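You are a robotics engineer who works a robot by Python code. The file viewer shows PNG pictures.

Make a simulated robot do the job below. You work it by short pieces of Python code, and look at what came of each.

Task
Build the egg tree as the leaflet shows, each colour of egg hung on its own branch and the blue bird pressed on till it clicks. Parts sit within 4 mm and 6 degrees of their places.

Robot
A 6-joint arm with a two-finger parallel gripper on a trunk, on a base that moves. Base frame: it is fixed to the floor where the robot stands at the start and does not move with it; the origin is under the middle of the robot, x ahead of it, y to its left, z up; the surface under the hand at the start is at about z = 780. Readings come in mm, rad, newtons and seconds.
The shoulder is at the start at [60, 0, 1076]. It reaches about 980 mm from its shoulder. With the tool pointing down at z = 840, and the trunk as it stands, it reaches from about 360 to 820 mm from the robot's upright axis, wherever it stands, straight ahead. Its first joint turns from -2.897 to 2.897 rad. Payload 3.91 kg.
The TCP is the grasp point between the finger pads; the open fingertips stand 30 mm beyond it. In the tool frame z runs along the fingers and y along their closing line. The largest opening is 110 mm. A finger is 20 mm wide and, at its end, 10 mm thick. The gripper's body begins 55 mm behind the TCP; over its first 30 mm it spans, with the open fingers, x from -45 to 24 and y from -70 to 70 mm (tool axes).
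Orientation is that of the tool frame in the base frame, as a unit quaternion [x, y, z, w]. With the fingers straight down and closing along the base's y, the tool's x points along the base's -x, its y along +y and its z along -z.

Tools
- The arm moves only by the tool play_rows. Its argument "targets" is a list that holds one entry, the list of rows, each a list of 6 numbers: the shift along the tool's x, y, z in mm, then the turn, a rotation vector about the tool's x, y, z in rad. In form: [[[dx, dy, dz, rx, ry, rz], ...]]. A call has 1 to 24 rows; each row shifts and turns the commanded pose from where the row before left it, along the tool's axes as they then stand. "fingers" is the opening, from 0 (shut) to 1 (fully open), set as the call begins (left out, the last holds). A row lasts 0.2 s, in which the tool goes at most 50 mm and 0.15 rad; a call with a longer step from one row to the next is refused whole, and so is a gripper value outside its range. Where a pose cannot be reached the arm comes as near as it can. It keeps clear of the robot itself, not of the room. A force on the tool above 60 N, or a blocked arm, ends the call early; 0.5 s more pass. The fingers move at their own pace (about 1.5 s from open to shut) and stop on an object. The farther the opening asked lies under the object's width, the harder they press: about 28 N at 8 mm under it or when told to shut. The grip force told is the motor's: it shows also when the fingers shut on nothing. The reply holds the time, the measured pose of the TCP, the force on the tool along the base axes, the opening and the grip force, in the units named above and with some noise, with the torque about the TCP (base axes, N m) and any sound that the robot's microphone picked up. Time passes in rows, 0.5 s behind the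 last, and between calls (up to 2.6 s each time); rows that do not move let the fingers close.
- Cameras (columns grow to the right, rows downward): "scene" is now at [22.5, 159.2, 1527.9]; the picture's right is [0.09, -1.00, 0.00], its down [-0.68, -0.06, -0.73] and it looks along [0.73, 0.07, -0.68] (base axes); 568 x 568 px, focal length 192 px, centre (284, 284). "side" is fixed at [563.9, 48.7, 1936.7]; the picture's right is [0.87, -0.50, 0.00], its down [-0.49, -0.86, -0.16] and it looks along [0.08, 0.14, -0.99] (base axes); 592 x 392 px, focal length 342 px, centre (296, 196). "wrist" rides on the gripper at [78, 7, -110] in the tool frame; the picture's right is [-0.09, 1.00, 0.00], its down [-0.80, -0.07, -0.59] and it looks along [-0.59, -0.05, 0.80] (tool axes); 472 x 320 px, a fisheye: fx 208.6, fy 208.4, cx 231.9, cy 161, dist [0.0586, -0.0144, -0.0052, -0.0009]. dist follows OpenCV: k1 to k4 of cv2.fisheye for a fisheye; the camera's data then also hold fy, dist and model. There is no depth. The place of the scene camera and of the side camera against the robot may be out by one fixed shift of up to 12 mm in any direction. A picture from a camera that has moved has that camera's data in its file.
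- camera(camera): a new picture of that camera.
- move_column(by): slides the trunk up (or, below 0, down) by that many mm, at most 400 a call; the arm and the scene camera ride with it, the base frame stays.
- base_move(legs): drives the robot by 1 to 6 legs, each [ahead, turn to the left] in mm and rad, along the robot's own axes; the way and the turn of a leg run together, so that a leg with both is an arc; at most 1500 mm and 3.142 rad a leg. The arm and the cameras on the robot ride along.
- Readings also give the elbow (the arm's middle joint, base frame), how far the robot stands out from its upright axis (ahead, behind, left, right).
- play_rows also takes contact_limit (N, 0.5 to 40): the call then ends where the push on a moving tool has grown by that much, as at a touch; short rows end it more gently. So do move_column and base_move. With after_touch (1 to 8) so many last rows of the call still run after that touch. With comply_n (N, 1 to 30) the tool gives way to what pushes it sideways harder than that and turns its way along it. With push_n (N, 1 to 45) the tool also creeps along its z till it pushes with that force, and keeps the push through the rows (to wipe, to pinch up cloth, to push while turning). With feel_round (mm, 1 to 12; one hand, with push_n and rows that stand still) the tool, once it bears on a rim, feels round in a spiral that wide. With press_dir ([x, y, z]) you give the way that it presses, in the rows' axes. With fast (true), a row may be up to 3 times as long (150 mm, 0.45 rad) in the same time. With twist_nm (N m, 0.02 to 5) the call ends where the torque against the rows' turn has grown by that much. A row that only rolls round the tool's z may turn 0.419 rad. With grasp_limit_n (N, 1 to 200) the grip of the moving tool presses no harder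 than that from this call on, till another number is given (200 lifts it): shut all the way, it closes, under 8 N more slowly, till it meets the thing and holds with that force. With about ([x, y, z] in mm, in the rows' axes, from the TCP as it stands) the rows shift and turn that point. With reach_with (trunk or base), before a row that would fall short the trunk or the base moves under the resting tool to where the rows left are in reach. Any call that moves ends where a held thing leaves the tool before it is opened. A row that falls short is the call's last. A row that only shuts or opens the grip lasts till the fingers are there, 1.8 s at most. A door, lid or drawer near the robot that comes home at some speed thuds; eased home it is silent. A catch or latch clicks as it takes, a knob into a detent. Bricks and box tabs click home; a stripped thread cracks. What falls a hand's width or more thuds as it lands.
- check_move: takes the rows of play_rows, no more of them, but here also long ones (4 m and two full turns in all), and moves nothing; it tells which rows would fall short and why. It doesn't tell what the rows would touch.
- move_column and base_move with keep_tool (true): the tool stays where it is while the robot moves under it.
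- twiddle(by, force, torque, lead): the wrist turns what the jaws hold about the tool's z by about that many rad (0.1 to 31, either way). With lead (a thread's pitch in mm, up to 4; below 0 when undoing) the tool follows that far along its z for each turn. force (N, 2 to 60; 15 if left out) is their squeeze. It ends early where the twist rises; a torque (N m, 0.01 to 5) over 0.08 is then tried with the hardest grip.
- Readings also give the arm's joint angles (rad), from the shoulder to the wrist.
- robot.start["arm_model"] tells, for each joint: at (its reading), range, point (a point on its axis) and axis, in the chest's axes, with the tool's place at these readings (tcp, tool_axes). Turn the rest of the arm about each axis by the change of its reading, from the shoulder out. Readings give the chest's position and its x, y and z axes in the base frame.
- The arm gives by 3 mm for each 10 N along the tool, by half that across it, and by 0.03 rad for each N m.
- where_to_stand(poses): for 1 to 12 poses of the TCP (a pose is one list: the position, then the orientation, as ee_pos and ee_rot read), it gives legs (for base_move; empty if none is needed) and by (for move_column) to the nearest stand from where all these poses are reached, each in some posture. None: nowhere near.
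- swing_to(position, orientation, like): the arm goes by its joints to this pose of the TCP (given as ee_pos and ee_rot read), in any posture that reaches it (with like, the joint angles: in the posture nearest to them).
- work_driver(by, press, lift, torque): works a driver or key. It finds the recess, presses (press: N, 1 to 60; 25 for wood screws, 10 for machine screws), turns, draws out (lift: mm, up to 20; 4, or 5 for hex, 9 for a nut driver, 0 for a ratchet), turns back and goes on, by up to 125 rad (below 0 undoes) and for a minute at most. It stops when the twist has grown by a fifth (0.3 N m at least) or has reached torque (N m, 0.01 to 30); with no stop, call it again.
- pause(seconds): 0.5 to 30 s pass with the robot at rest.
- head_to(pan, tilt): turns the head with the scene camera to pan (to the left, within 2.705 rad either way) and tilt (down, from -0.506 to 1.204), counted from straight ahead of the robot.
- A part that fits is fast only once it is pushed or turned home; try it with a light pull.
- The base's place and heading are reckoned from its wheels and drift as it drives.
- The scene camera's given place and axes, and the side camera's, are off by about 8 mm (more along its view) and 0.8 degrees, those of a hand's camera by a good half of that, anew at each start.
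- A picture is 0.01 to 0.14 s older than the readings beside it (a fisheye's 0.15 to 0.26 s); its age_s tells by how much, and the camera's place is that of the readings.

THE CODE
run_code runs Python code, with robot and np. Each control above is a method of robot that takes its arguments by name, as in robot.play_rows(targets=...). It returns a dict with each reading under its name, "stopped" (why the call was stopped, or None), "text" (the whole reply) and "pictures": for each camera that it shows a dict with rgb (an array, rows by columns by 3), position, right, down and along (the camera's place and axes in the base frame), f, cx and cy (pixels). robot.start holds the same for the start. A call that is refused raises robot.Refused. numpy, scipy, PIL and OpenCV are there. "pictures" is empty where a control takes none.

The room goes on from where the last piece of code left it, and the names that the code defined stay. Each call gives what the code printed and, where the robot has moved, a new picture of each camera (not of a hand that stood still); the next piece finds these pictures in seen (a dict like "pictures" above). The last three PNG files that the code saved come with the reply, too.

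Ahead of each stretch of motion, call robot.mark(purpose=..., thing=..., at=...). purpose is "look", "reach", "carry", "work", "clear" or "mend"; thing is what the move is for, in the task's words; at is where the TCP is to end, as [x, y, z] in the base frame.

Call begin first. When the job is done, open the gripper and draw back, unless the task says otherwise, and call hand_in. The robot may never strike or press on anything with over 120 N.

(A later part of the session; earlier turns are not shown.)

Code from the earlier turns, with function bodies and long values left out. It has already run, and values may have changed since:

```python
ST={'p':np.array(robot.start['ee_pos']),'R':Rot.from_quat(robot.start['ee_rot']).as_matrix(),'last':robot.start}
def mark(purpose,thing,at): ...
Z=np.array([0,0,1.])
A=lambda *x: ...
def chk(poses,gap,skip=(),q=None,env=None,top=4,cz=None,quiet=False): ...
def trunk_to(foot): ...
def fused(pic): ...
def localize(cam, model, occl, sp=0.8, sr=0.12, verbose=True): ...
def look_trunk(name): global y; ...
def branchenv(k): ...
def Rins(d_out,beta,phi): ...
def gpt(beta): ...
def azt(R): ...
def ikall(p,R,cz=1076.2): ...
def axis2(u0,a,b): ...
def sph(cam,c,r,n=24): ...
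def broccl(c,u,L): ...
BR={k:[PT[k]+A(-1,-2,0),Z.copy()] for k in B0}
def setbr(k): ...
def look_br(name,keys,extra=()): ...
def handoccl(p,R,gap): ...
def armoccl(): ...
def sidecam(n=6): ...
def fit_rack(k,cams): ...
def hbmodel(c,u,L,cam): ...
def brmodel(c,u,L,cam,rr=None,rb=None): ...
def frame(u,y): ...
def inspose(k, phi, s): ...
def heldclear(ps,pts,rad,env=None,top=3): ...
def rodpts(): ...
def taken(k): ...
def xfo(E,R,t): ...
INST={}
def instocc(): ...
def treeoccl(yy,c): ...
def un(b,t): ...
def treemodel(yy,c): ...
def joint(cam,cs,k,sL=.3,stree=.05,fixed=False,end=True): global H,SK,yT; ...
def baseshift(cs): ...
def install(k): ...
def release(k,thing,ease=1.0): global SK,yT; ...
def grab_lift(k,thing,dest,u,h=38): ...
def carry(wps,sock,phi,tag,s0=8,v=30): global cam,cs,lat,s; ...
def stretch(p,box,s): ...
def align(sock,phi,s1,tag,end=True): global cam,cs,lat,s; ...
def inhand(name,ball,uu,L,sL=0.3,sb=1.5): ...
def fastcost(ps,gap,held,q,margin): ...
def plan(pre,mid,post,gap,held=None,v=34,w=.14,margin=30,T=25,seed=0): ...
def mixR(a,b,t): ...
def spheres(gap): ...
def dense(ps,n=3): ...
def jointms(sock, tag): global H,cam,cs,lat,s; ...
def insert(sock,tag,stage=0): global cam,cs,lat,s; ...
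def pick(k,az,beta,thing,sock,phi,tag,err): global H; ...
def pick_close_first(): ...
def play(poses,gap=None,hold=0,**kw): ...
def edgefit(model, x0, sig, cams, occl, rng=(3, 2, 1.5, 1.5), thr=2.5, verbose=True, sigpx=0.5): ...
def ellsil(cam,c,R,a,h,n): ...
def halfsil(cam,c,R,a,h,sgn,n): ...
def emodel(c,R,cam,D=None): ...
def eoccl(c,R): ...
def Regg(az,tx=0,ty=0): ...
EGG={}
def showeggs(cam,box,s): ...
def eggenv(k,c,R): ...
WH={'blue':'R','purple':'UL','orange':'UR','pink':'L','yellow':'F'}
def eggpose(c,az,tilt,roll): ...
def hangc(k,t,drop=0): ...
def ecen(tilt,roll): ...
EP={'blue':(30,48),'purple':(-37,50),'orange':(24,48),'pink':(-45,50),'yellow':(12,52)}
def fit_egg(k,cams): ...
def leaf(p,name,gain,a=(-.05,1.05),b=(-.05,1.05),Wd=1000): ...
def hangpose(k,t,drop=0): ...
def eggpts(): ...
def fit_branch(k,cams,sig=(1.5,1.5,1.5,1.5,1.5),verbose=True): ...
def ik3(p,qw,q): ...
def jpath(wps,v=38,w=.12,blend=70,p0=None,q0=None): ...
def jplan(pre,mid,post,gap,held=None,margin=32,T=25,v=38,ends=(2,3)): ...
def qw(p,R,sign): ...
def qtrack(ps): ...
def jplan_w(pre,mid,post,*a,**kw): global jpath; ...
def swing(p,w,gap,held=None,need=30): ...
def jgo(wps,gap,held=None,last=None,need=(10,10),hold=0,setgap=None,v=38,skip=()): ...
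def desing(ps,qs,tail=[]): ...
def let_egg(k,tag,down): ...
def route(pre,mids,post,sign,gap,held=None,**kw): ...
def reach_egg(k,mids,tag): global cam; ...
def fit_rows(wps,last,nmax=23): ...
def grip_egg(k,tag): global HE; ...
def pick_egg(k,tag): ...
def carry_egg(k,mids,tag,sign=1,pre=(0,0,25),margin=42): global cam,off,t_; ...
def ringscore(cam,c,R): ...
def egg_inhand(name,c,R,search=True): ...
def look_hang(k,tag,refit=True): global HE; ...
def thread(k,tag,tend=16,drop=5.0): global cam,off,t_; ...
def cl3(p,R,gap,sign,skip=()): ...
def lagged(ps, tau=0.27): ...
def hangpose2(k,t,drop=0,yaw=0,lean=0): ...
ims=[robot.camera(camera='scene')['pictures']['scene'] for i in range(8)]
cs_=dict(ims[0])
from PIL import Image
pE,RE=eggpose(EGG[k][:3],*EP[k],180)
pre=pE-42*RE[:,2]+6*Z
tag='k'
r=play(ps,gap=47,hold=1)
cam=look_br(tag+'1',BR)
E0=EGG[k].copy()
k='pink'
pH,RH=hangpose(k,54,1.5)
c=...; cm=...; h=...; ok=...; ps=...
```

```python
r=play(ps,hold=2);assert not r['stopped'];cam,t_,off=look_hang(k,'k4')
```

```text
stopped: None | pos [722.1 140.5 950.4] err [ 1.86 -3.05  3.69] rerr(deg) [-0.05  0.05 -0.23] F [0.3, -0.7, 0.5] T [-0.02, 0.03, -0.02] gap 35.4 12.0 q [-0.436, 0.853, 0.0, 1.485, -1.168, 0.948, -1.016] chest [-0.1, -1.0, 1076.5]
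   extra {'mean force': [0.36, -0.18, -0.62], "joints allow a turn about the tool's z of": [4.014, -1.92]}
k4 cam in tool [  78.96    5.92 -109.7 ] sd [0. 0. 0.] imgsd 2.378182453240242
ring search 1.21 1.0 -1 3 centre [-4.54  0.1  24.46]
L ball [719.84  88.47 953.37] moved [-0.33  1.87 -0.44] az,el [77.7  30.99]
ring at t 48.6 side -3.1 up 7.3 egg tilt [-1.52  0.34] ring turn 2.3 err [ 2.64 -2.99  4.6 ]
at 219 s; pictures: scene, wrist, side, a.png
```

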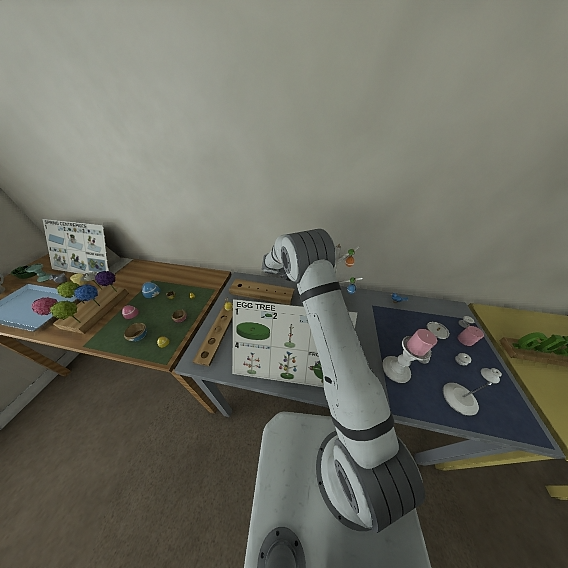

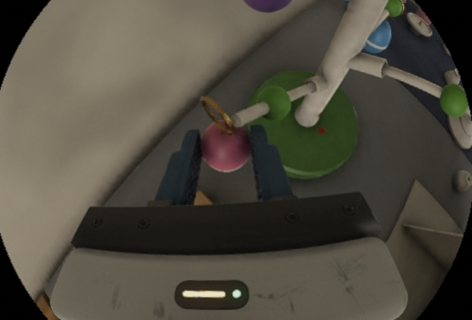

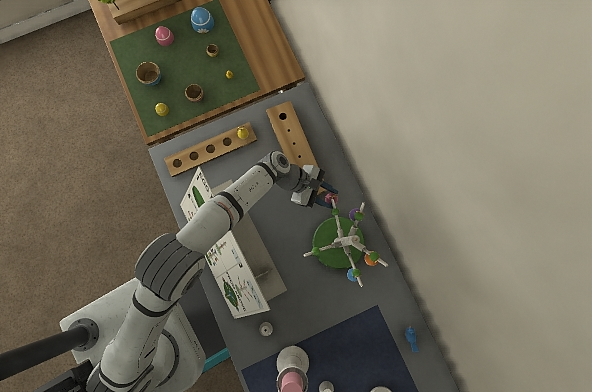

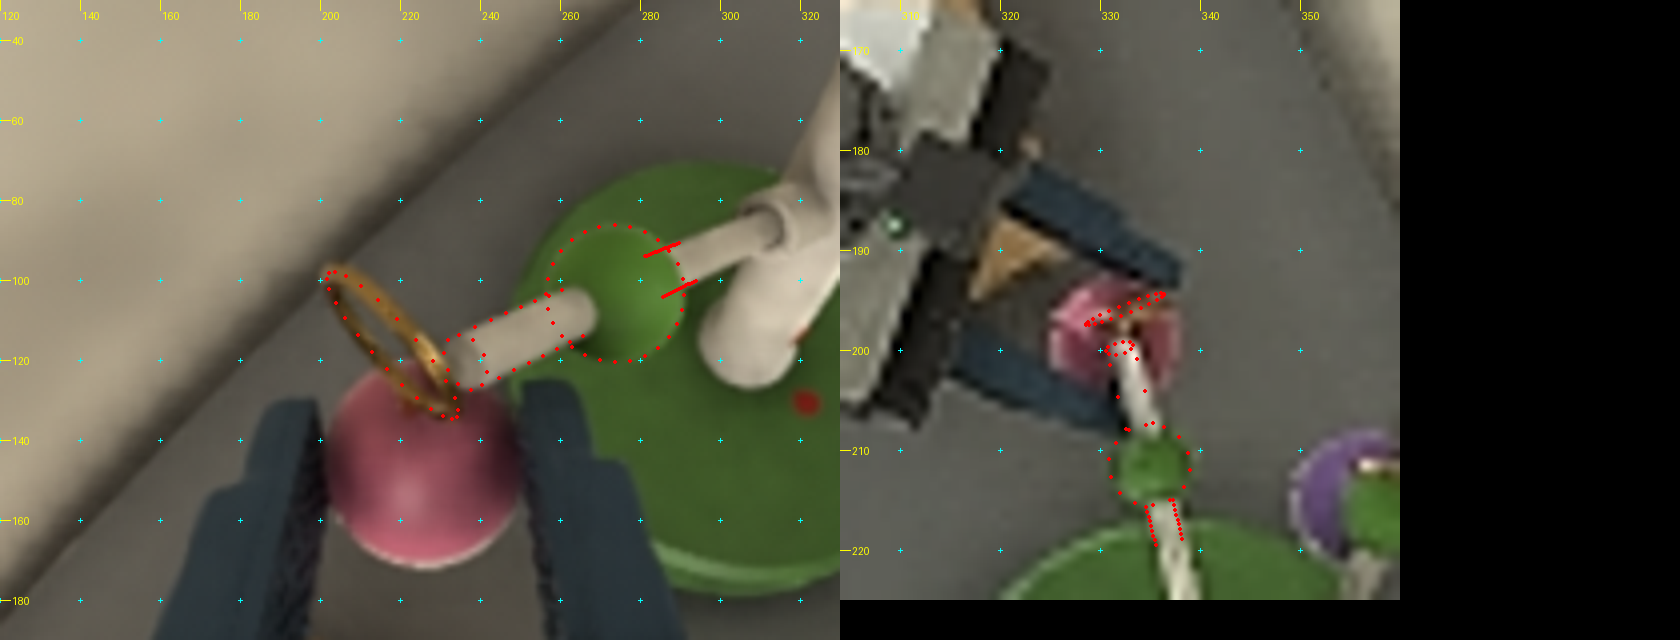

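```python
def thread(k,tag,tend=16,drop=5.5):
    global cam,t_,off
    b,u=INST[WH[k]];p=ST['p'].copy();R=ST['R'];at=lambda t,f,dr:(p-off*f+(t-t_)*u-dr*Z,R)
    ps=[at(t_-.3,.7,0),at(min(t_-1.5,49),1,0),at(43,1,0),at(38,1,0),at(33,1,0.5),at(27,1,1.5),at(21,1,2.5),at(tend+1,1,drop-1),at(tend,1,drop)]
    c,q=chk(ps,47,top=2);assert c>3
    r=play(ps,hold=2);cam,t_,off=look_hang(k,tag+'5',refit=False)
thread('pink','k')
```

```text
n 9 ikerr 0.0 maxdq 0.03 min|q5| 0.89 qend [-0.41  0.87  0.    1.57 -1.26  0.89 -0.91] [(17.1, 'BLball', 'finger', 0), (24.5, 'BL', 'finger', 0)]
stopped: None | pos [711.3 113.1 918.2] err [ 0.06 -3.77  1.06] rerr(deg) [-0.05  0.05 -0.23] F [-0.2, 0.9, 0.4] T [0.0, 0.0, -0.03] gap 35.4 11.9 q [-0.405, 0.867, 0.0, 1.571, -1.257, 0.892, -0.909] chest [-0.0, -1.1, 1076.5]
   extra {'mean force': [-0.07, -0.06, 0.1], "joints allow a turn about the tool's z of": [3.84, -2.094]}
k5 cam in tool [  77.75    5.63 -110.39] sd [0. 0. 0.] imgsd 3.627722032883967
L ball [720.61  90.9  950.59] moved [ 0.78  2.43 -2.78] az,el [78.5 29.2]
ring at t 12.2 side 2.0 up -3.3 egg tilt [-1.61  0.31] ring turn 1.5 err [ 0.73 -3.07  1.75]
at 221 s; pictures: scene, wrist, side, a.png
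```

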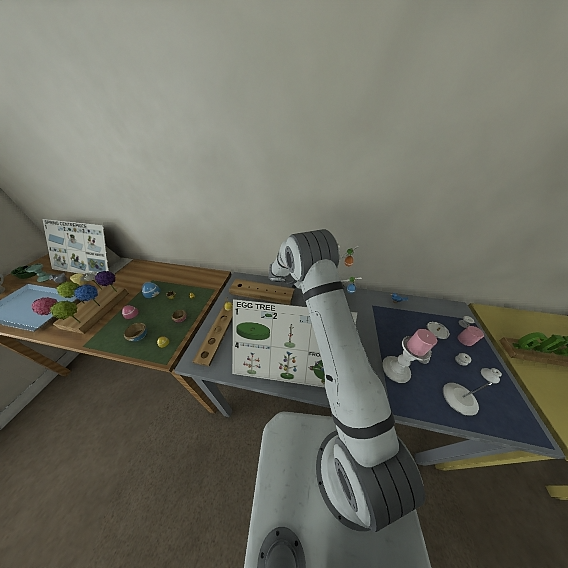

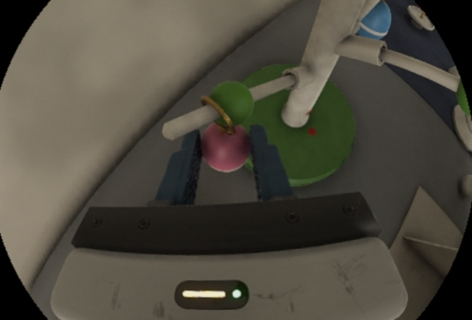

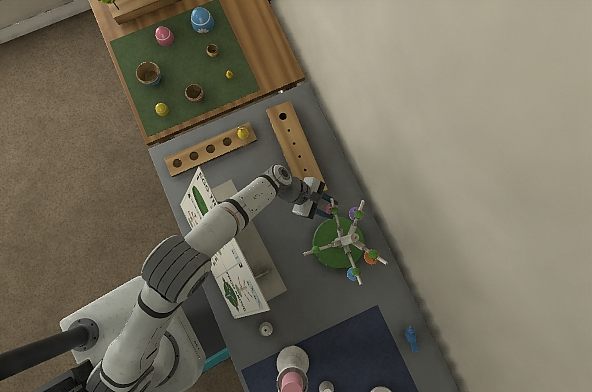

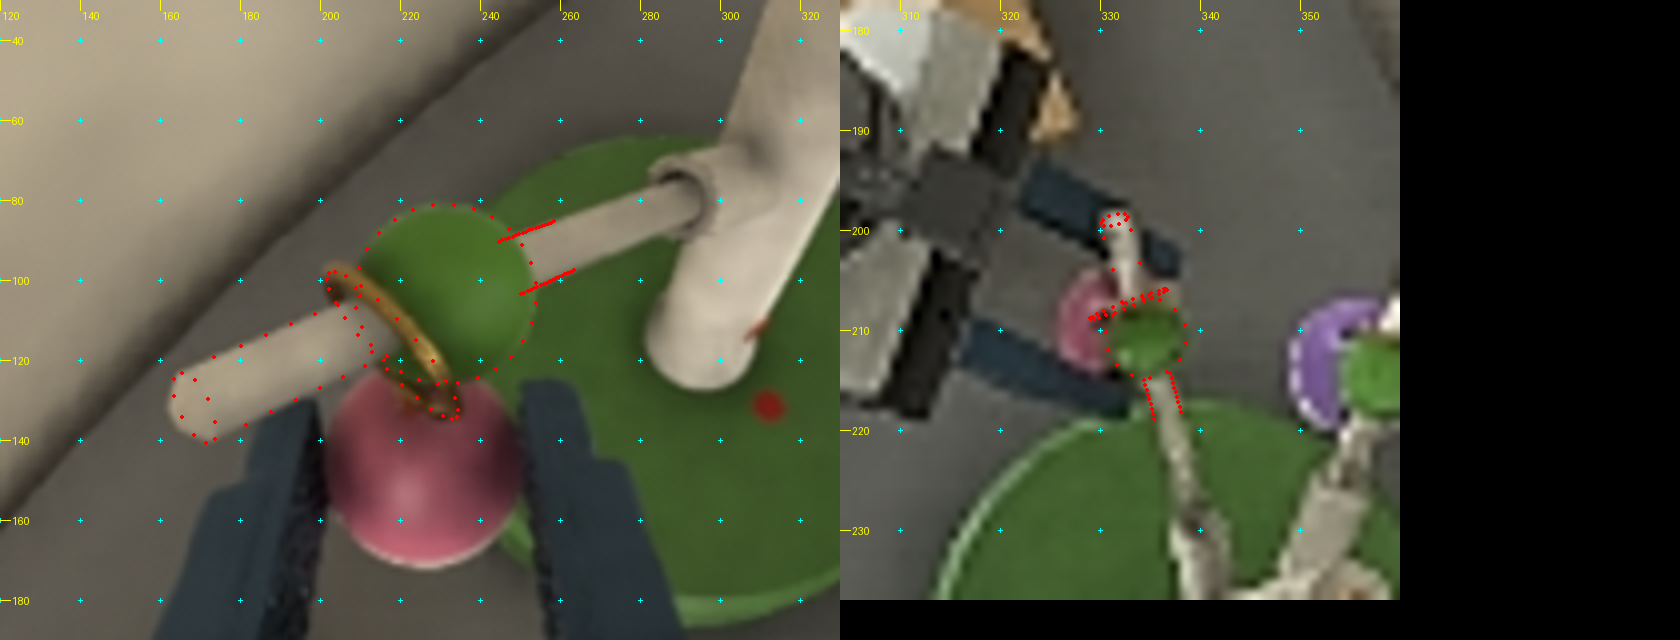

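```python
let_egg('pink','k',0)
k='yellow'
for az in (0,6,12,18,-20,-40):
    for tilt in (44,50,56):
        pE,RE=eggpose(EGG[k][:3],az,tilt,180);pre=pE-42*RE[:,2]+6*Z
        a,q,e=cl3(pE,RE,47,1,(k,k+'top','eggrack',k+'ring','table'));b,_,_=cl3(pre,RE,47,1,(k,k+'top',k+'ring'))
        HE={'c':ecen(1,180),'R':RE.T@Regg(83.8)};pH,RH=hangpose(k,15,5)
        h,qh,eh=cl3(pH,RH,54,1)
        print(k,az,tilt,a[:1],b[:1],'| hang',azt(RH),h[:1],cl3(*hangpose2(k,45,0),36,1)[0],qh[3:],round(eh,3))
```

```text
n 5 ikerr 0.0 maxdq 0.02 min|q5| 0.89 qend [-0.48  0.82  0.    1.62 -1.21  0.94 -0.89] [(27.6, 'E_pinkring', 'finger', 0), (30.1, 'BLball', 'finger', 0), (31.9, 'BL', 'finger', 0), (36.0, 'sL', 'finger', 0)]
stopped: None | pos [711.6 113.2 917.8] err [ 0.36 -3.67  0.66] rerr(deg) [-0.05  0.05 -0.23] F [-0.2, -1.0, -0.4] T [-0.01, -0.03, -0.02] gap 54.5 0.1 q [-0.405, 0.867, 0.0, 1.569, -1.257, 0.892, -0.909] chest [-0.0, -1.1, 1076.5]
   extra {'mean force': [0.15, -0.12, -0.08], "joints allow a turn about the tool's z of": [3.84, -2.094]}
stopped: None | pos [681.5 149.1 932.6] err [-0.06 -2.92 -0.54] rerr(deg) [-0.05  0.05 -0.23] F [0.4, 0.0, 0.3] T [-0.01, 0.01, -0.01] gap 54.5 0.1 q [-0.482, 0.82, 0.0, 1.62, -1.211, 0.939, -0.885] chest [0.1, -1.1, 1076.5]
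   extra {'mean force': [-0.07, 0.21, 0.08], "joints allow a turn about the tool's z of": [3.84, -2.094]}
k6 cam in tool [  77.39    6.35 -110.2 ] sd [0. 0. 0.] imgsd 3.40571465737126
L ball [720.58  87.88 952.12] moved [-0.03 -3.02  1.53] az,el [77.27 29.48]
fit [721.01  97.55 901.92  59.04  -4.41  -0.02] 
 sd [0.31 0.33 0.67 0.69 0.39 0.44] n [55, 9] med px 0.29
ring minus ball [ 0.42 13.77  2.91]
yellow 0 44 [(29.0, 'yellowring', 'body')] [(37.9, 'eggrack', 'finger')] | hang [-97.  44.] [(5.9, 'BF', 'finger')] [(-2.1, 'BFball', 'finger'), (5.4, 'BF', 'finger')] [ 1.61 -0.73  1.26 -0.74] 0.0
yellow 0 50 [(29.6, 'eggrack', 'body')] [(34.7, 'eggrack', 'finger')] | hang [-97.  50.] [(8.2, 'BF', 'finger')] [(0.2, 'BFball', 'finger'), (7.7, 'BF', 'finger')] [ 1.59 -0.79  1.34 -0.7 ] 0.0
yellow 0 56 [(20.4, 'eggrack', 'body')] [(31.4, 'eggrack', 'finger')] | hang [-97.  56.] [(10.7, 'BF', 'finger')] [(2.6, 'BFball', 'finger'), (10.1, 'BF', 'finger')] [ 1.56 -0.84  1.42 -0.66] 0.0
yellow 6 44 [(22.8, 'leaflet', 'fore')] [(37.9, 'eggrack', 'finger')] | hang [-91.  44.] [(10.0, 'BF', 'finger')] [(1.1, 'BFball', 'finger'), (8.5, 'BF', 'finger')] [ 1.67 -0.79  1.19 -0.77] 0.0
yellow 6 50 [(25.1, 'leaflet', 'fore')] [(34.7, 'eggrack', 'finger')] | hang [-91.  50.] [(12.3, 'BF', 'finger')] [(3.5, 'BFball', 'finger'), (11.0, 'BF', 'finger')] [ 1.66 -0.85  1.27 -0.72] 0.0
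yellow 6 56 [(20.4, 'eggrack', 'body')] [(31.4, 'eggrack', 'finger')] | hang [-91.  56.] [(13.4, 'BF', 'finger')] [(5.7, 'BFball', 'finger'), (12.8, 'BF', 'finger')] [ 1.64 -0.91  1.35 -0.67] 0.0
yellow 12 44 [(10.2, 'leaflet', 'fore')] [(26.3, 'leaflet', 'flange')] | hang [-85.  44.] [(13.5, 'BF', 'finger')] [(4.5, 'BFball', 'finger'), (11.8, 'BF', 'finger')] [ 1.73 -0.85  1.12 -0.8 ] 0.0
yellow 12 50 [(11.6, 'leaflet', 'fore')] [(22.3, 'leaflet', 'flange')] | hang [-85.  50.] [(14.6, 'BF', 'finger')] [(6.3, 'BFball', 'finger'), (13.4, 'BF', 'finger')] [ 1.72 -0.92  1.2  -0.73] 0.0
yellow 12 56 [(10.9, 'leaflet', 'fore')] [(18.8, 'leaflet', 'flange')] | hang [-85.  56.] [(15.3, 'BF', 'finger')] [(7.0, 'BFball', 'finger'), (14.4, 'BF', 'finger')] [ 1.71 -0.98  1.28 -0.68] 0.0
yellow 18 44 [(-2.3, 'leaflet', 'fore')] [(7.5, 'leaflet', 'flange')] | hang [-79.  44.] [(16.1, 'BF', 'finger')] [(7.0, 'BFball', 'finger'), (14.1, 'BF', 'finger')] [ 1.79 -0.91  1.06 -0.82] 0.0
yellow 18 50 [(-4.4, 'leaflet', 'fore')] [(1.2, 'leaflet', 'flange')] | hang [-79.  50.] [(16.9, 'BF', 'finger')] [(7.8, 'BFball', 'finger'), (15.2, 'BF', 'finger')] [ 1.79 -0.99  1.13 -0.74] 0.0
yellow 18 56 [(-6.4, 'leaflet', 'fore')] [(-4.2, 'leaflet', 'flange')] | hang [-79.  56.] [(17.1, 'BF', 'finger')] [(8.4, 'BFball', 'finger'), (15.8, 'BF', 'finger')] [ 1.78 -1.06  1.21 -0.67] 0.0
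yellow -20 44 [(29.3, 'yellowring', 'body')] [(37.9, 'eggrack', 'finger')] | hang [-117.   44.] [(-2.7, 'BF', 'finger')] [(-8.6, 'BFball', 'finger'), (-2.4, 'BF', 'finger')] [ 1.42 -0.55  1.47 -0.62] 0.0
yellow -20 50 [(29.6, 'eggrack', 'body')] [(34.7, 'eggrack', 'finger')] | hang [-117.   50.] [(-1.6, 'BF', 'finger')] [(-8.2, 'BFball', 'finger'), (-0.7, 'BF', 'finger')] [ 1.37 -0.6   1.56 -0.6 ] 0.0
yellow -20 56 [(20.4, 'eggrack', 'body')] [(31.4, 'eggrack', 'finger')] | hang [-117.   56.] [(-0.3, 'BF', 'finger')] [(-6.3, 'BFball', 'finger'), (1.2, 'BF', 'finger')] [ 1.33 -0.65  1.65 -0.59] 0.0
yellow -40 44 [(30.4, 'yellowring', 'body')] [(37.9, 'eggrack', 'finger')] | hang [-137.   44.] [(-3.1, 'BF', 'finger')] [(-7.9, 'BFball', 'finger'), (-2.0, 'BF', 'finger')] [ 1.26 -0.38  1.65 -0.46] 0.0
yellow -40 50 [(29.6, 'eggrack', 'body')] [(34.7, 'eggrack', 'finger')] | hang [-137.   50.] [(-3.0, 'BF', 'finger')] [(-8.1, 'BFball', 'finger'), (-2.9, 'BF', 'finger')] [ 1.18 -0.42  1.76 -0.46] 0.0
yellow -40 56 [(20.4, 'eggrack', 'body')] [(27.4, 'nest', 'body')] | hang [-137.   56.] [(-3.0, 'BF', 'finger')] [(-8.4, 'BFball', 'finger'), (-3.8, 'BF', 'finger')] [ 1.11 -0.46  1.86 -0.46] 0.0
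at 224 s; pictures: scene, wrist, side, a.png
```

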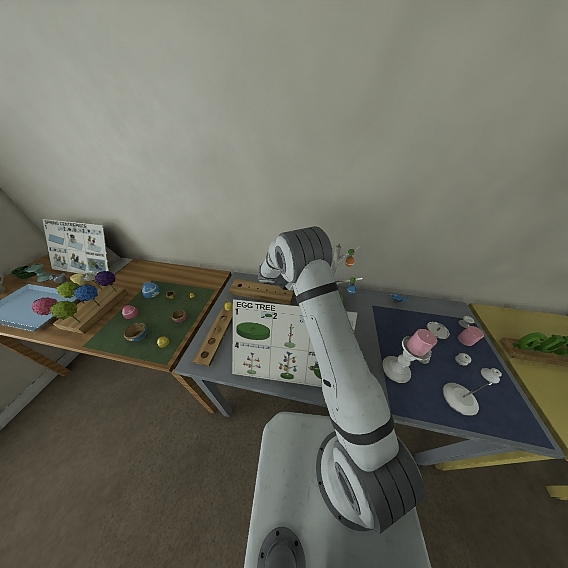

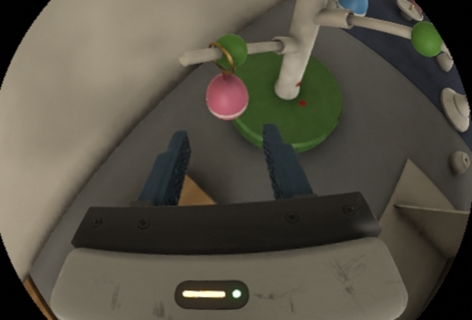

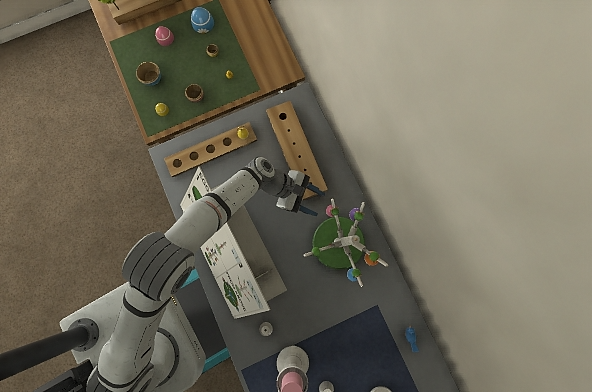

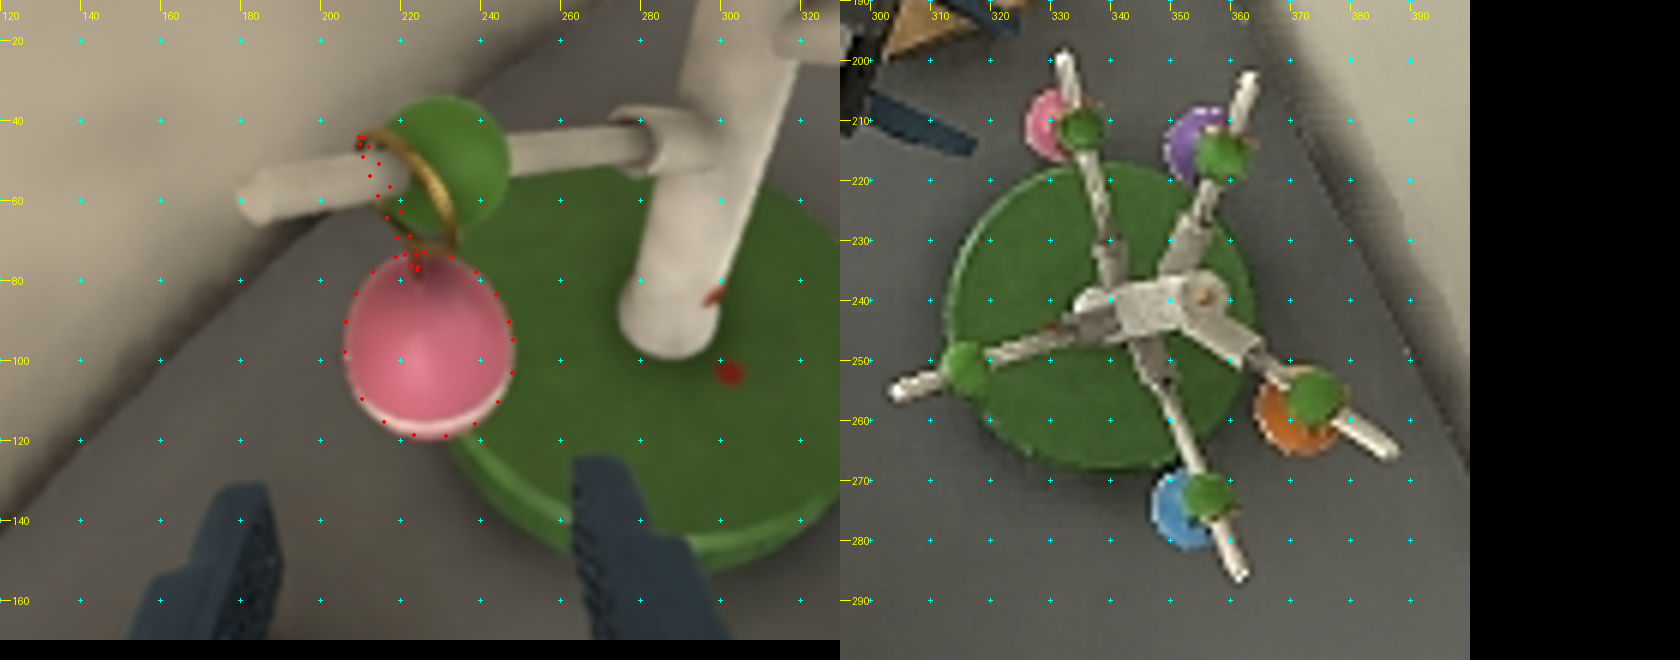

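```python
EP['yellow']=(3,52);k='yellow'
pE,RE=eggpose(EGG[k][:3],*EP[k],180);pre=pE-40*RE[:,2]+8*Z
HE={'c':ecen(1,180),'R':RE.T@Regg(83.8)}
for yaw,lean in ((8,4),(12,5),(15,6)):
    print(yaw,lean,azt(hangpose2(k,30,0,yaw,lean)[1]),[cl3(*hangpose2(k,t,dr,yaw,lean),g,1)[0] for t,dr,g in ((80,0,36),(56,0,36),(42,0,36),(16,6,54))])
ps,c,cm,h,ok=route([],[(610,300,950),(560,450,935)],[(pre-22*RE[:,2]+18*Z,RE),(pre,RE)],1,48,T=25,margin=42)
print(c,cm,ok);chk(lagged(ps),50)
for p,R in ps: print(p,azt(R))
```

```text
8 4 [-89.  51.] [[(16.1, 'BF', 'finger'), (19.1, 'leaflet', 'body')], [(13.1, 'BFball', 'finger'), (16.0, 'BF', 'finger')], [(8.6, 'BFball', 'finger'), (16.0, 'BF', 'finger')], [(18.2, 'BF', 'finger'), (20.5, 'BFball', 'finger')]]
12 5 [-85.  50.] [[(11.1, 'leaflet', 'body'), (17.9, 'BF', 'finger')], [(14.7, 'BFball', 'finger'), (17.7, 'BF', 'finger')], [(10.4, 'BFball', 'finger'), (17.7, 'BF', 'finger')], [(20.5, 'BF', 'finger'), (21.3, 'BFball', 'finger')]]
15 6 [-83.  50.] [[(6.2, 'leaflet', 'body'), (19.5, 'BF', 'finger')], [(16.0, 'BFball', 'finger'), (19.2, 'BF', 'finger')], [(12.0, 'BFball', 'finger'), (19.2, 'BF', 'finger')], [(22.0, 'BFball', 'finger'), (22.3, 'BF', 'finger')]]
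jplan 2011 17099 558 [(array([644., 356., 953.]), array([-1.07,  1.02, -1.02])), (array([564., 488., 935.]), array([-1.44,  0.77, -0.9 ]))]
n 45 ikerr 0.0 maxdq 0.04 min|q5| 0.67 qend [-0.95  0.96  0.    1.6  -1.69  0.67 -0.77] [(23.6, 'yellowtop', 'finger', 44), (24.1, 'yellowring', 'finger', 43), (25.9, 'yellow', 'finger', 44), (30.7, 'E_pinktop', 'finger', 0)]
n 29 ikerr 0.0 maxdq 0.04 min|q5| 0.73 qend [-0.97  0.87  0.    1.6  -1.53  0.73 -0.85] [(38.1, 'yellowring', 'finger', 28), (41.5, 'leaflet', 'flange', 13), (64.2, 'yellowtop', 'finger', 28), (70.1, 'yellow', 'finger', 28)]
[(99,)] rows 15 max turn 0.121 True
23.6 38.1 True
n 45 ikerr 0.0 maxdq 0.04 min|q5| 0.67 qend [-0.95  0.96  0.    1.6  -1.68  0.67 -0.77] [(25.0, 'yellowring', 'finger', 44), (26.2, 'yellowtop', 'finger', 44), (28.5, 'yellow', 'finger', 44), (31.6, 'E_pinktop', 'finger', 0)]
[679.15 165.11 934.4 ] [-49.  51.]
[674.34 191.3  936.93] [-47.  50.]
[668.32 224.04 940.08] [-45.  50.]
[662.3  256.78 943.24] [-43.  50.]
[656.28 289.52 946.39] [-41.  50.]
[648.75 321.67 948.62] [-38.  50.]
[638.54 352.79 949.19] [-34.  50.]
[625.65 382.86 948.1 ] [-28.  51.]
[610.07 411.9  945.36] [-22.  52.]
[592.83 440.3  941.59] [-15.  53.]
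[575.58 468.66 937.79] [-8. 53.]
[559.83 485.06 923.83] [-2. 53.]
[548.68 483.98 894.87] [ 2. 52.]
[555.58 483.85 871.18] [ 3. 52.]
[562.01 484.18 859.46] [ 3. 52.]
at 224 s; pictures: scene, wrist, side
```

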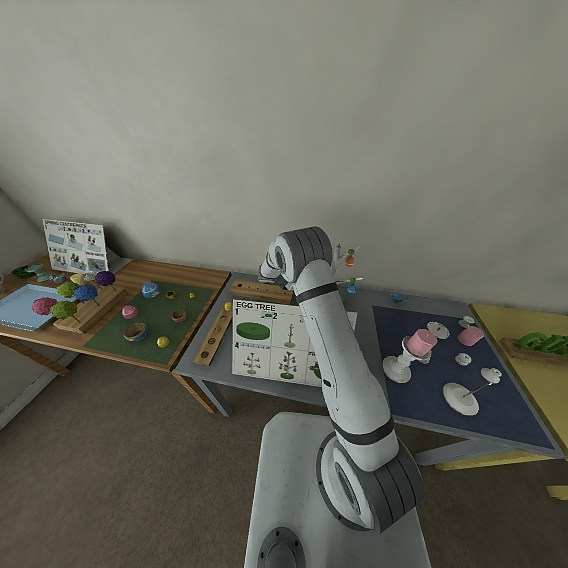

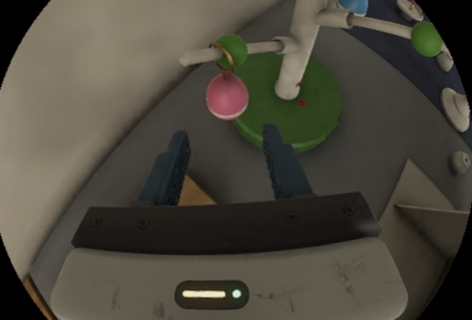

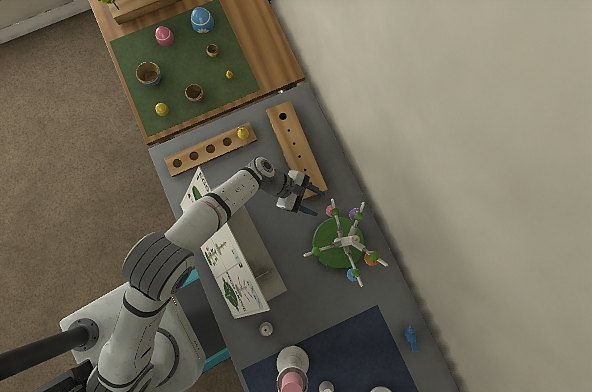

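```python
tag='l'
mark('reach','yellow egg',pE);r=play(ps,gap=47,hold=1);assert not r['stopped']
cam=look_br(tag+'1',BR);E0=EGG[k].copy();EGG[k]=fit_egg(k,[cam]);print('err',cam['tp']-ST['p']);showeggs(cam,(130,0,330,200),4).save('a.png')
```

```text
stopped: None | pos [560.7 480.9 862.5] err [-1.31 -3.28  3.04] rerr(deg) [ 0.08  0.05 -0.03] F [0.0, 0.4, 0.2] T [-0.01, 0.01, -0.01] gap 46.4 0.1 q [-0.948, 0.951, 0.0, 1.613, -1.693, 0.668, -0.757] chest [-0.3, -1.1, 1076.5]
   extra {"joints allow a turn about the tool's z of": [3.665, -2.269]}
l1 cam in tool [  78.01    6.86 -109.32] sd [0. 0. 0.] imgsd 3.388272421588568
fit [608.22 487.21 809.3   83.33   0.23   1.22] 
 sd [0.29 0.16 0.56 0.65 0.19 0.39] n [65] med px 0.35
err [-1.01 -3.13  3.47]
at 228 s; pictures: scene, wrist, side, a.png
```

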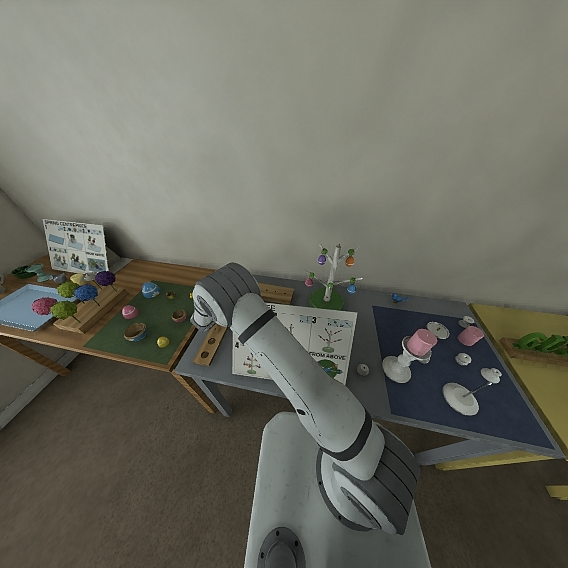

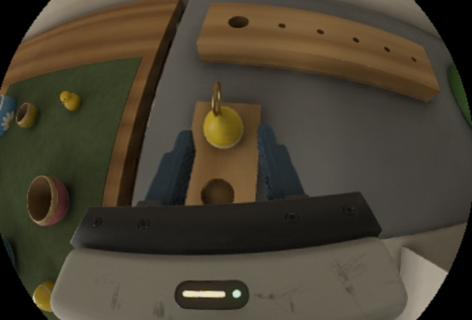

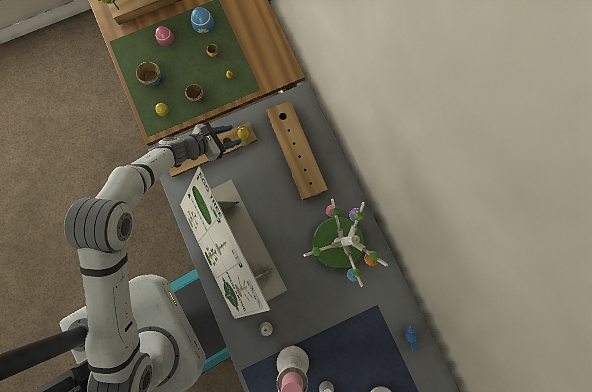

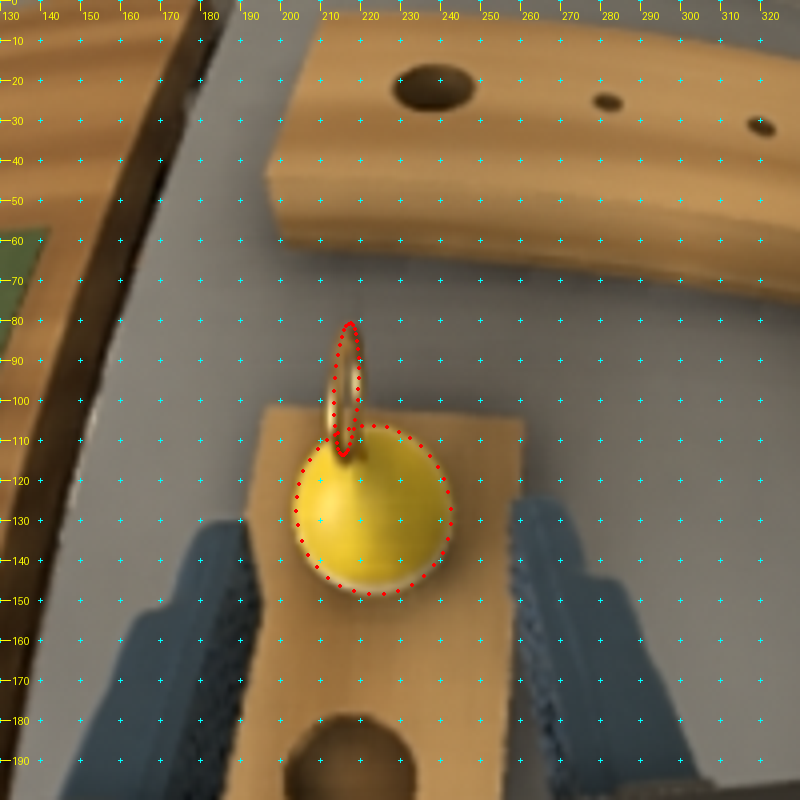

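```python
EGG[k][:3]=0.7*EGG[k][:3]+0.3*E0[:3]+A(0,1.0,0)
pick_egg('yellow','l')
k='yellow';pH,RH=hangpose2(k,57,3,8,4);print(pH,azt(RH));hz=RH[:,2]*[1,1,0];hz/=np.linalg.norm(hz)
ps,c,cm,h,ok=route([(ST['p']+A(3,0,25),ST['R'])],[(640,400,950),(610,200,975)],[(hangpose2(k,70,3,5,4)[0]-40*hz,hangpose2(k,70,3,5,4)[1]),(pH,RH)],1,36,eggpts(),T=25,margin=42)
print(c,cm,h,ok);chk(lagged(ps),36);print(heldclear(lagged(ps),*eggpts(),top=4))
for p,R in ps: print(p,azt(R))
```

```text
n 6 ikerr 0.0 maxdq 0.03 min|q5| 0.65 qend [-0.91  1.06  0.    1.48 -1.7   0.65 -0.78] [(21.2, 'table', 'finger', 5), (23.2, 'yellowring', 'finger', 1), (26.3, 'eggrack', 'body', 5), (34.7, 'leaflet', 'fore', 5)]
stopped: None | pos [592.8 485.9 827.1] err [ 0.25 -2.23  0.54] rerr(deg) [ 0.08  0.05 -0.03] F [-0.5, -0.6, -0.6] T [0.02, 0.0, 0.0] gap 46.4 0.0 q [-0.909, 1.058, 0.0, 1.491, -1.705, 0.646, -0.78] chest [-0.2, -1.1, 1076.5]
   extra {"joints allow a turn about the tool's z of": [3.665, -2.094]}
l2 cam in tool [  79.01    6.66 -109.84] sd [0. 0. 0.] imgsd 3.365517953519113
fit [608.12 485.76 809.27  85.37   0.36   0.78] 
 sd [0.19 0.11 0.46 0.45 0.14 0.37] n [64] med px 0.245
egg in tool [-5.59  1.23 23.33]
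stopped: None | pos [591.9 483.3 827.9] err [ 0.88 -3.52  1.49] rerr(deg) [ 0.08  0.05 -0.03] F [0.5, -0.4, -0.4] T [-0.05, -0.01, 0.0] gap 35.7 13.5 q [-0.911, 1.054, 0.0, 1.497, -1.71, 0.648, -0.773] chest [-0.0, -1.0, 1076.5]
   extra {'mean force': [0.22, -0.02, 0.56], "joints allow a turn about the tool's z of": [3.665, -2.094]}
stopped: None | pos [591.9 485.2 861.4] err [ 0.88 -1.62  0.99] rerr(deg) [ 0.02  0.15 -0.18] F [0.6, -0.5, 0.2] T [0.0, -0.03, 0.02] gap 35.7 13.5 q [-0.911, 0.988, 0.0, 1.52, -1.653, 0.642, -0.845] chest [-0.1, -1.1, 1076.5]
   extra {"joints allow a turn about the tool's z of": [3.84, -2.094]}
l3 cam in tool [  78.98    6.58 -110.07] sd [0. 0. 0.] imgsd 3.1370786903067462
ring search 1.34 1.0 0 0 centre [-4.18  0.41 23.33]
ring search 1.29 1.0 0 0 centre [-3.83  0.45 22.79]
[563.45  46.28 985.28] [-90.  50.]
jplan 1555 3257 675 [(array([593., 383., 909.]), array([-0.9 ,  1.14, -1.05])), (array([610., 221., 947.]), array([-0.79,  1.25, -0.94]))]
n 57 ikerr 0.0 maxdq 0.04 min|q5| 0.64 qend [-0.39  0.65  0.    1.78 -0.85  1.27 -0.78] [(13.0, 'BFball', 'finger', 56), (17.5, 'BF', 'finger', 56), (36.7, 'leaflet', 'body', 50), (39.8, 'eggrack', 'finger', 0)]
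n 41 ikerr 0.0 maxdq 0.04 min|q5| 0.76 qend [-0.48  0.69  0.    1.69 -0.77  1.34 -0.78] [(37.9, 'leaflet', 'body', 40), (46.1, 'strut0', 'body', 31), (55.1, 'BFball', 'finger', 40), (60.2, 'BF', 'finger', 40)]
[(29.2, 'eggrack', 0), (33.7, 'BF', 50), (48.5, 'BFball', 50), (48.9, 'table', 0)] rows 19 max turn 0.138 True
13.0 37.9 29.2 True
n 57 ikerr 0.0 maxdq 0.05 min|q5| 0.64 qend [-0.39  0.65  0.    1.78 -0.84  1.27 -0.78] [(15.3, 'BFball', 'finger', 56), (19.5, 'BF', 'finger', 56), (38.1, 'leaflet', 'body', 49), (40.7, 'eggrack', 'finger', 0)]
[(5.5, 'BF', 56), (27.1, 'BFball', 56), (30.1, 'eggrack', 0), (49.8, 'table', 0)]
[592.63 486.81 873.87] [ 3. 52.]
[593.95 478.86 887.24] [-0. 52.]
[593.8  461.5  891.23] [-8. 52.]
[593.65 444.14 895.21] [-16.  51.]
[593.5  426.78 899.2 ] [-24.  50.]
[593.48 408.88 903.31] [-32.  49.]
[594.24 387.64 908.24] [-40.  48.]
[595.88 362.63 914.09] [-48.  46.]
[598.39 333.87 920.84] [-54.  46.]
[601.72 301.67 928.43] [-60.  45.]
[604.45 268.96 936.28] [-65.  45.]
[603.54 236.93 944.65] [-70.  46.]
[598.68 205.65 953.58] [-75.  46.]
[589.87 175.12 963.06] [-80.  47.]
[577.59 145.25 973.04] [-84.  48.]
[564.78 115.47 983.09] [-89.  49.]
[556.46  85.08 989.81] [-92.  50.]
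[560.32  59.33 987.38] [-91.  50.]
[563.45  46.28 985.28] [-90.  50.]
at 232 s; pictures: scene, wrist, side, b.png
```

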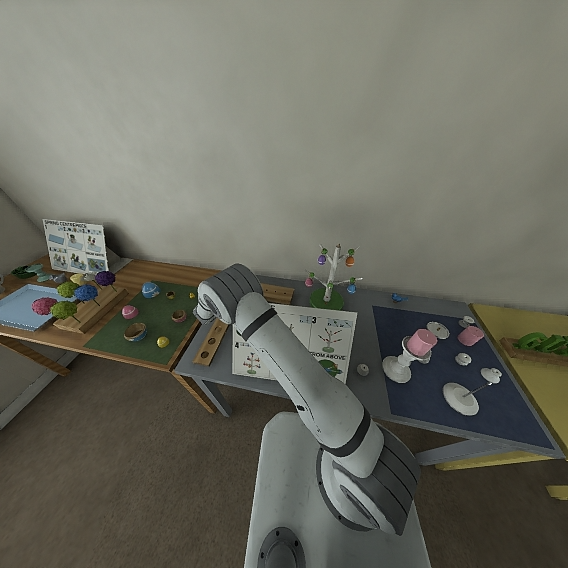

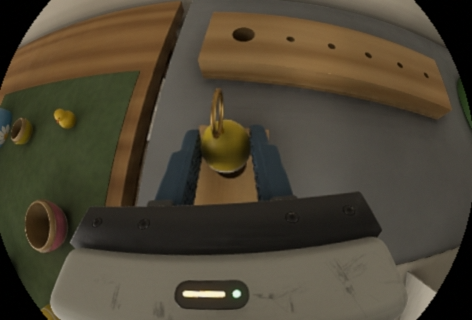

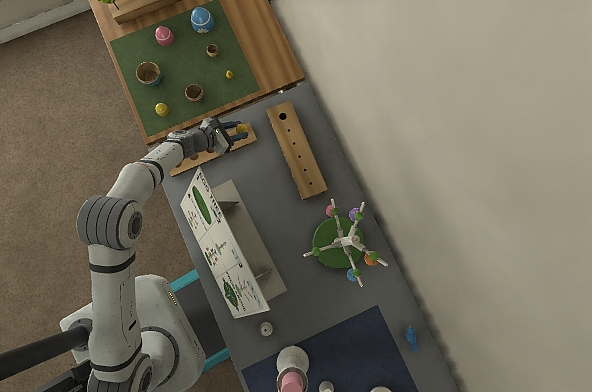

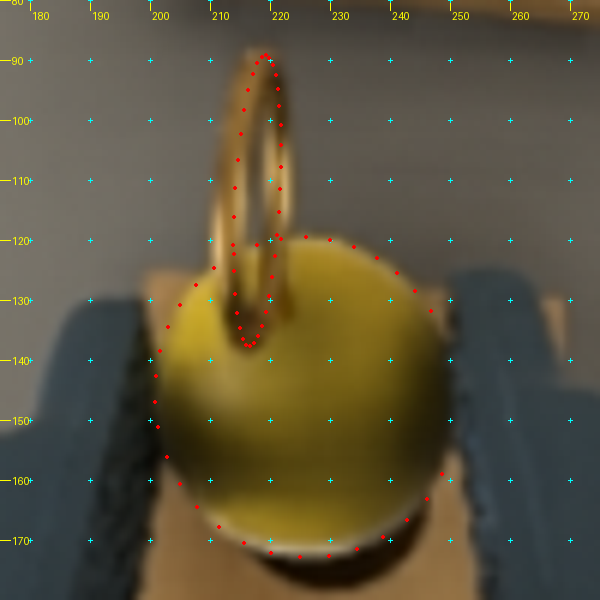

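```python
mark('carry','yellow egg',hangpose2(k,16,5,8,4)[0])
r=play(ps,hold=2);assert not r['stopped'];cam,t_,off=look_hang(k,'l4')
```

```text
stopped: None | pos [564.2  44.4 986.2] err [ 0.75 -1.88  0.92] rerr(deg) [ 0.08  0.09 -0.11] F [-0.9, 0.4, -0.9] T [0.01, 0.0, 0.03] gap 35.7 14.0 q [-0.38, 0.649, 0.0, 1.777, -0.846, 1.271, -0.791] chest [-0.0, -0.9, 1076.5]
   extra {'mean force': [0.27, -0.43, 0.12], "joints allow a turn about the tool's z of": [3.665, -2.094]}
l4 cam in tool [  78.67    6.14 -109.63] sd [0. 0. 0.] imgsd 2.2585026018477627
ring search 1.26 1.0 0 0 centre [-3.67  0.4  22.65]
F ball [611.37  20.18 992.73] moved [-2.04  0.61 -1.08] az,el [167.59  30.45]
ring at t 51.6 side 1.2 up 4.1 egg tilt [ 4.02 -0.26] ring turn -7.9 err [ 1.27 -2.37  1.68]
at 236 s; pictures: scene, wrist, side, a.png
```

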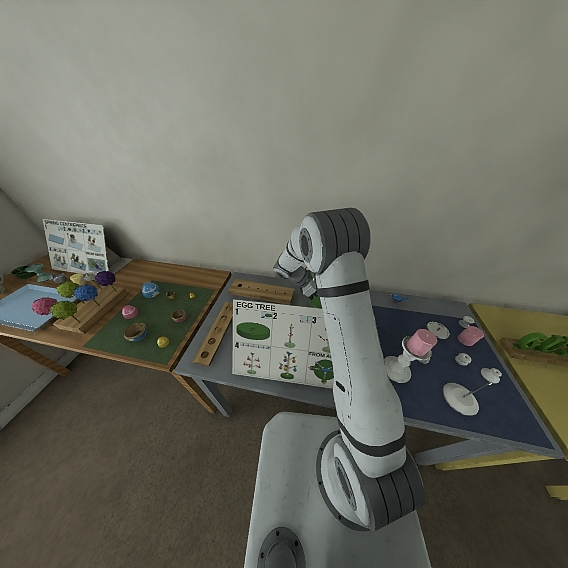

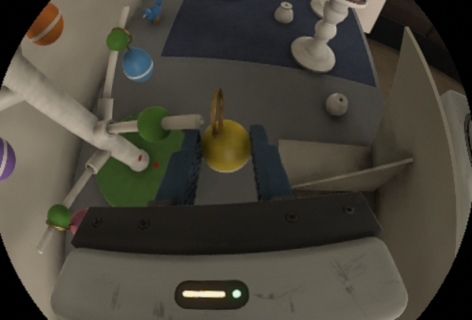

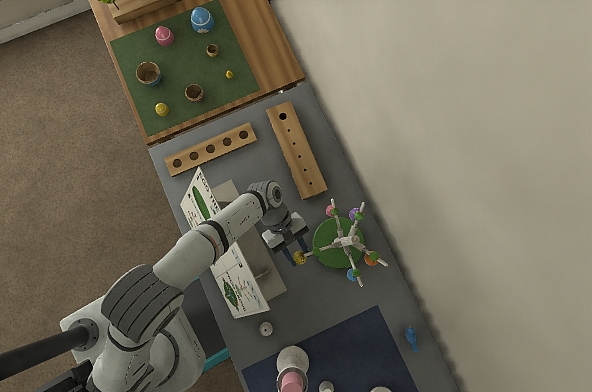

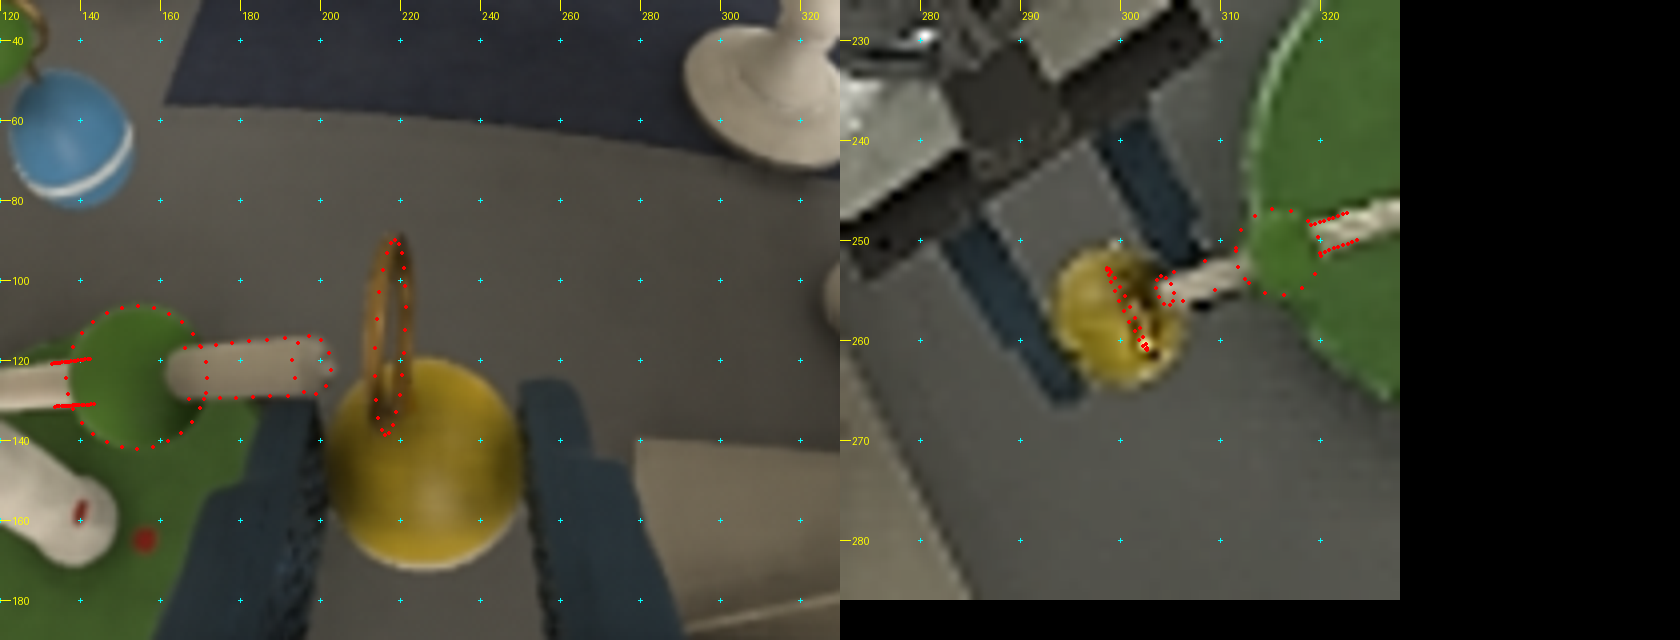

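```python
thread('yellow','l',tend=17,drop=4.0)
```

```text
n 9 ikerr 0.0 maxdq 0.02 min|q5| 1.25 qend [-0.36  0.74  0.    1.69 -0.86  1.25 -0.8 ] [(12.4, 'BFball', 'finger', 0), (19.3, 'BF', 'finger', 0)]
stopped: None | pos [592.   39.3 962. ] err [-0.83 -1.77  2.34] rerr(deg) [ 0.08  0.09 -0.11] F [-0.4, -0.1, -0.2] T [0.03, 0.0, 0.0] gap 35.7 13.4 q [-0.354, 0.737, 0.0, 1.691, -0.862, 1.257, -0.801] chest [-0.0, -1.1, 1076.5]
   extra {'mean force': [-0.29, 0.34, 0.27], "joints allow a turn about the tool's z of": [3.665, -2.094]}
l5 cam in tool [  77.88    4.45 -110.78] sd [0. 0. 0.] imgsd 2.6293799005653233
F ball [610.69  19.08 992.14] moved [-0.68 -1.1  -0.58] az,el [168.21  29.2 ]
ring at t 17.5 side -2.1 up -1.9 egg tilt [ 4.06 -0.3 ] ring turn -7.3 err [ 0.38 -1.43  3.08]
at 239 s; pictures: scene, wrist, side, a.png
```

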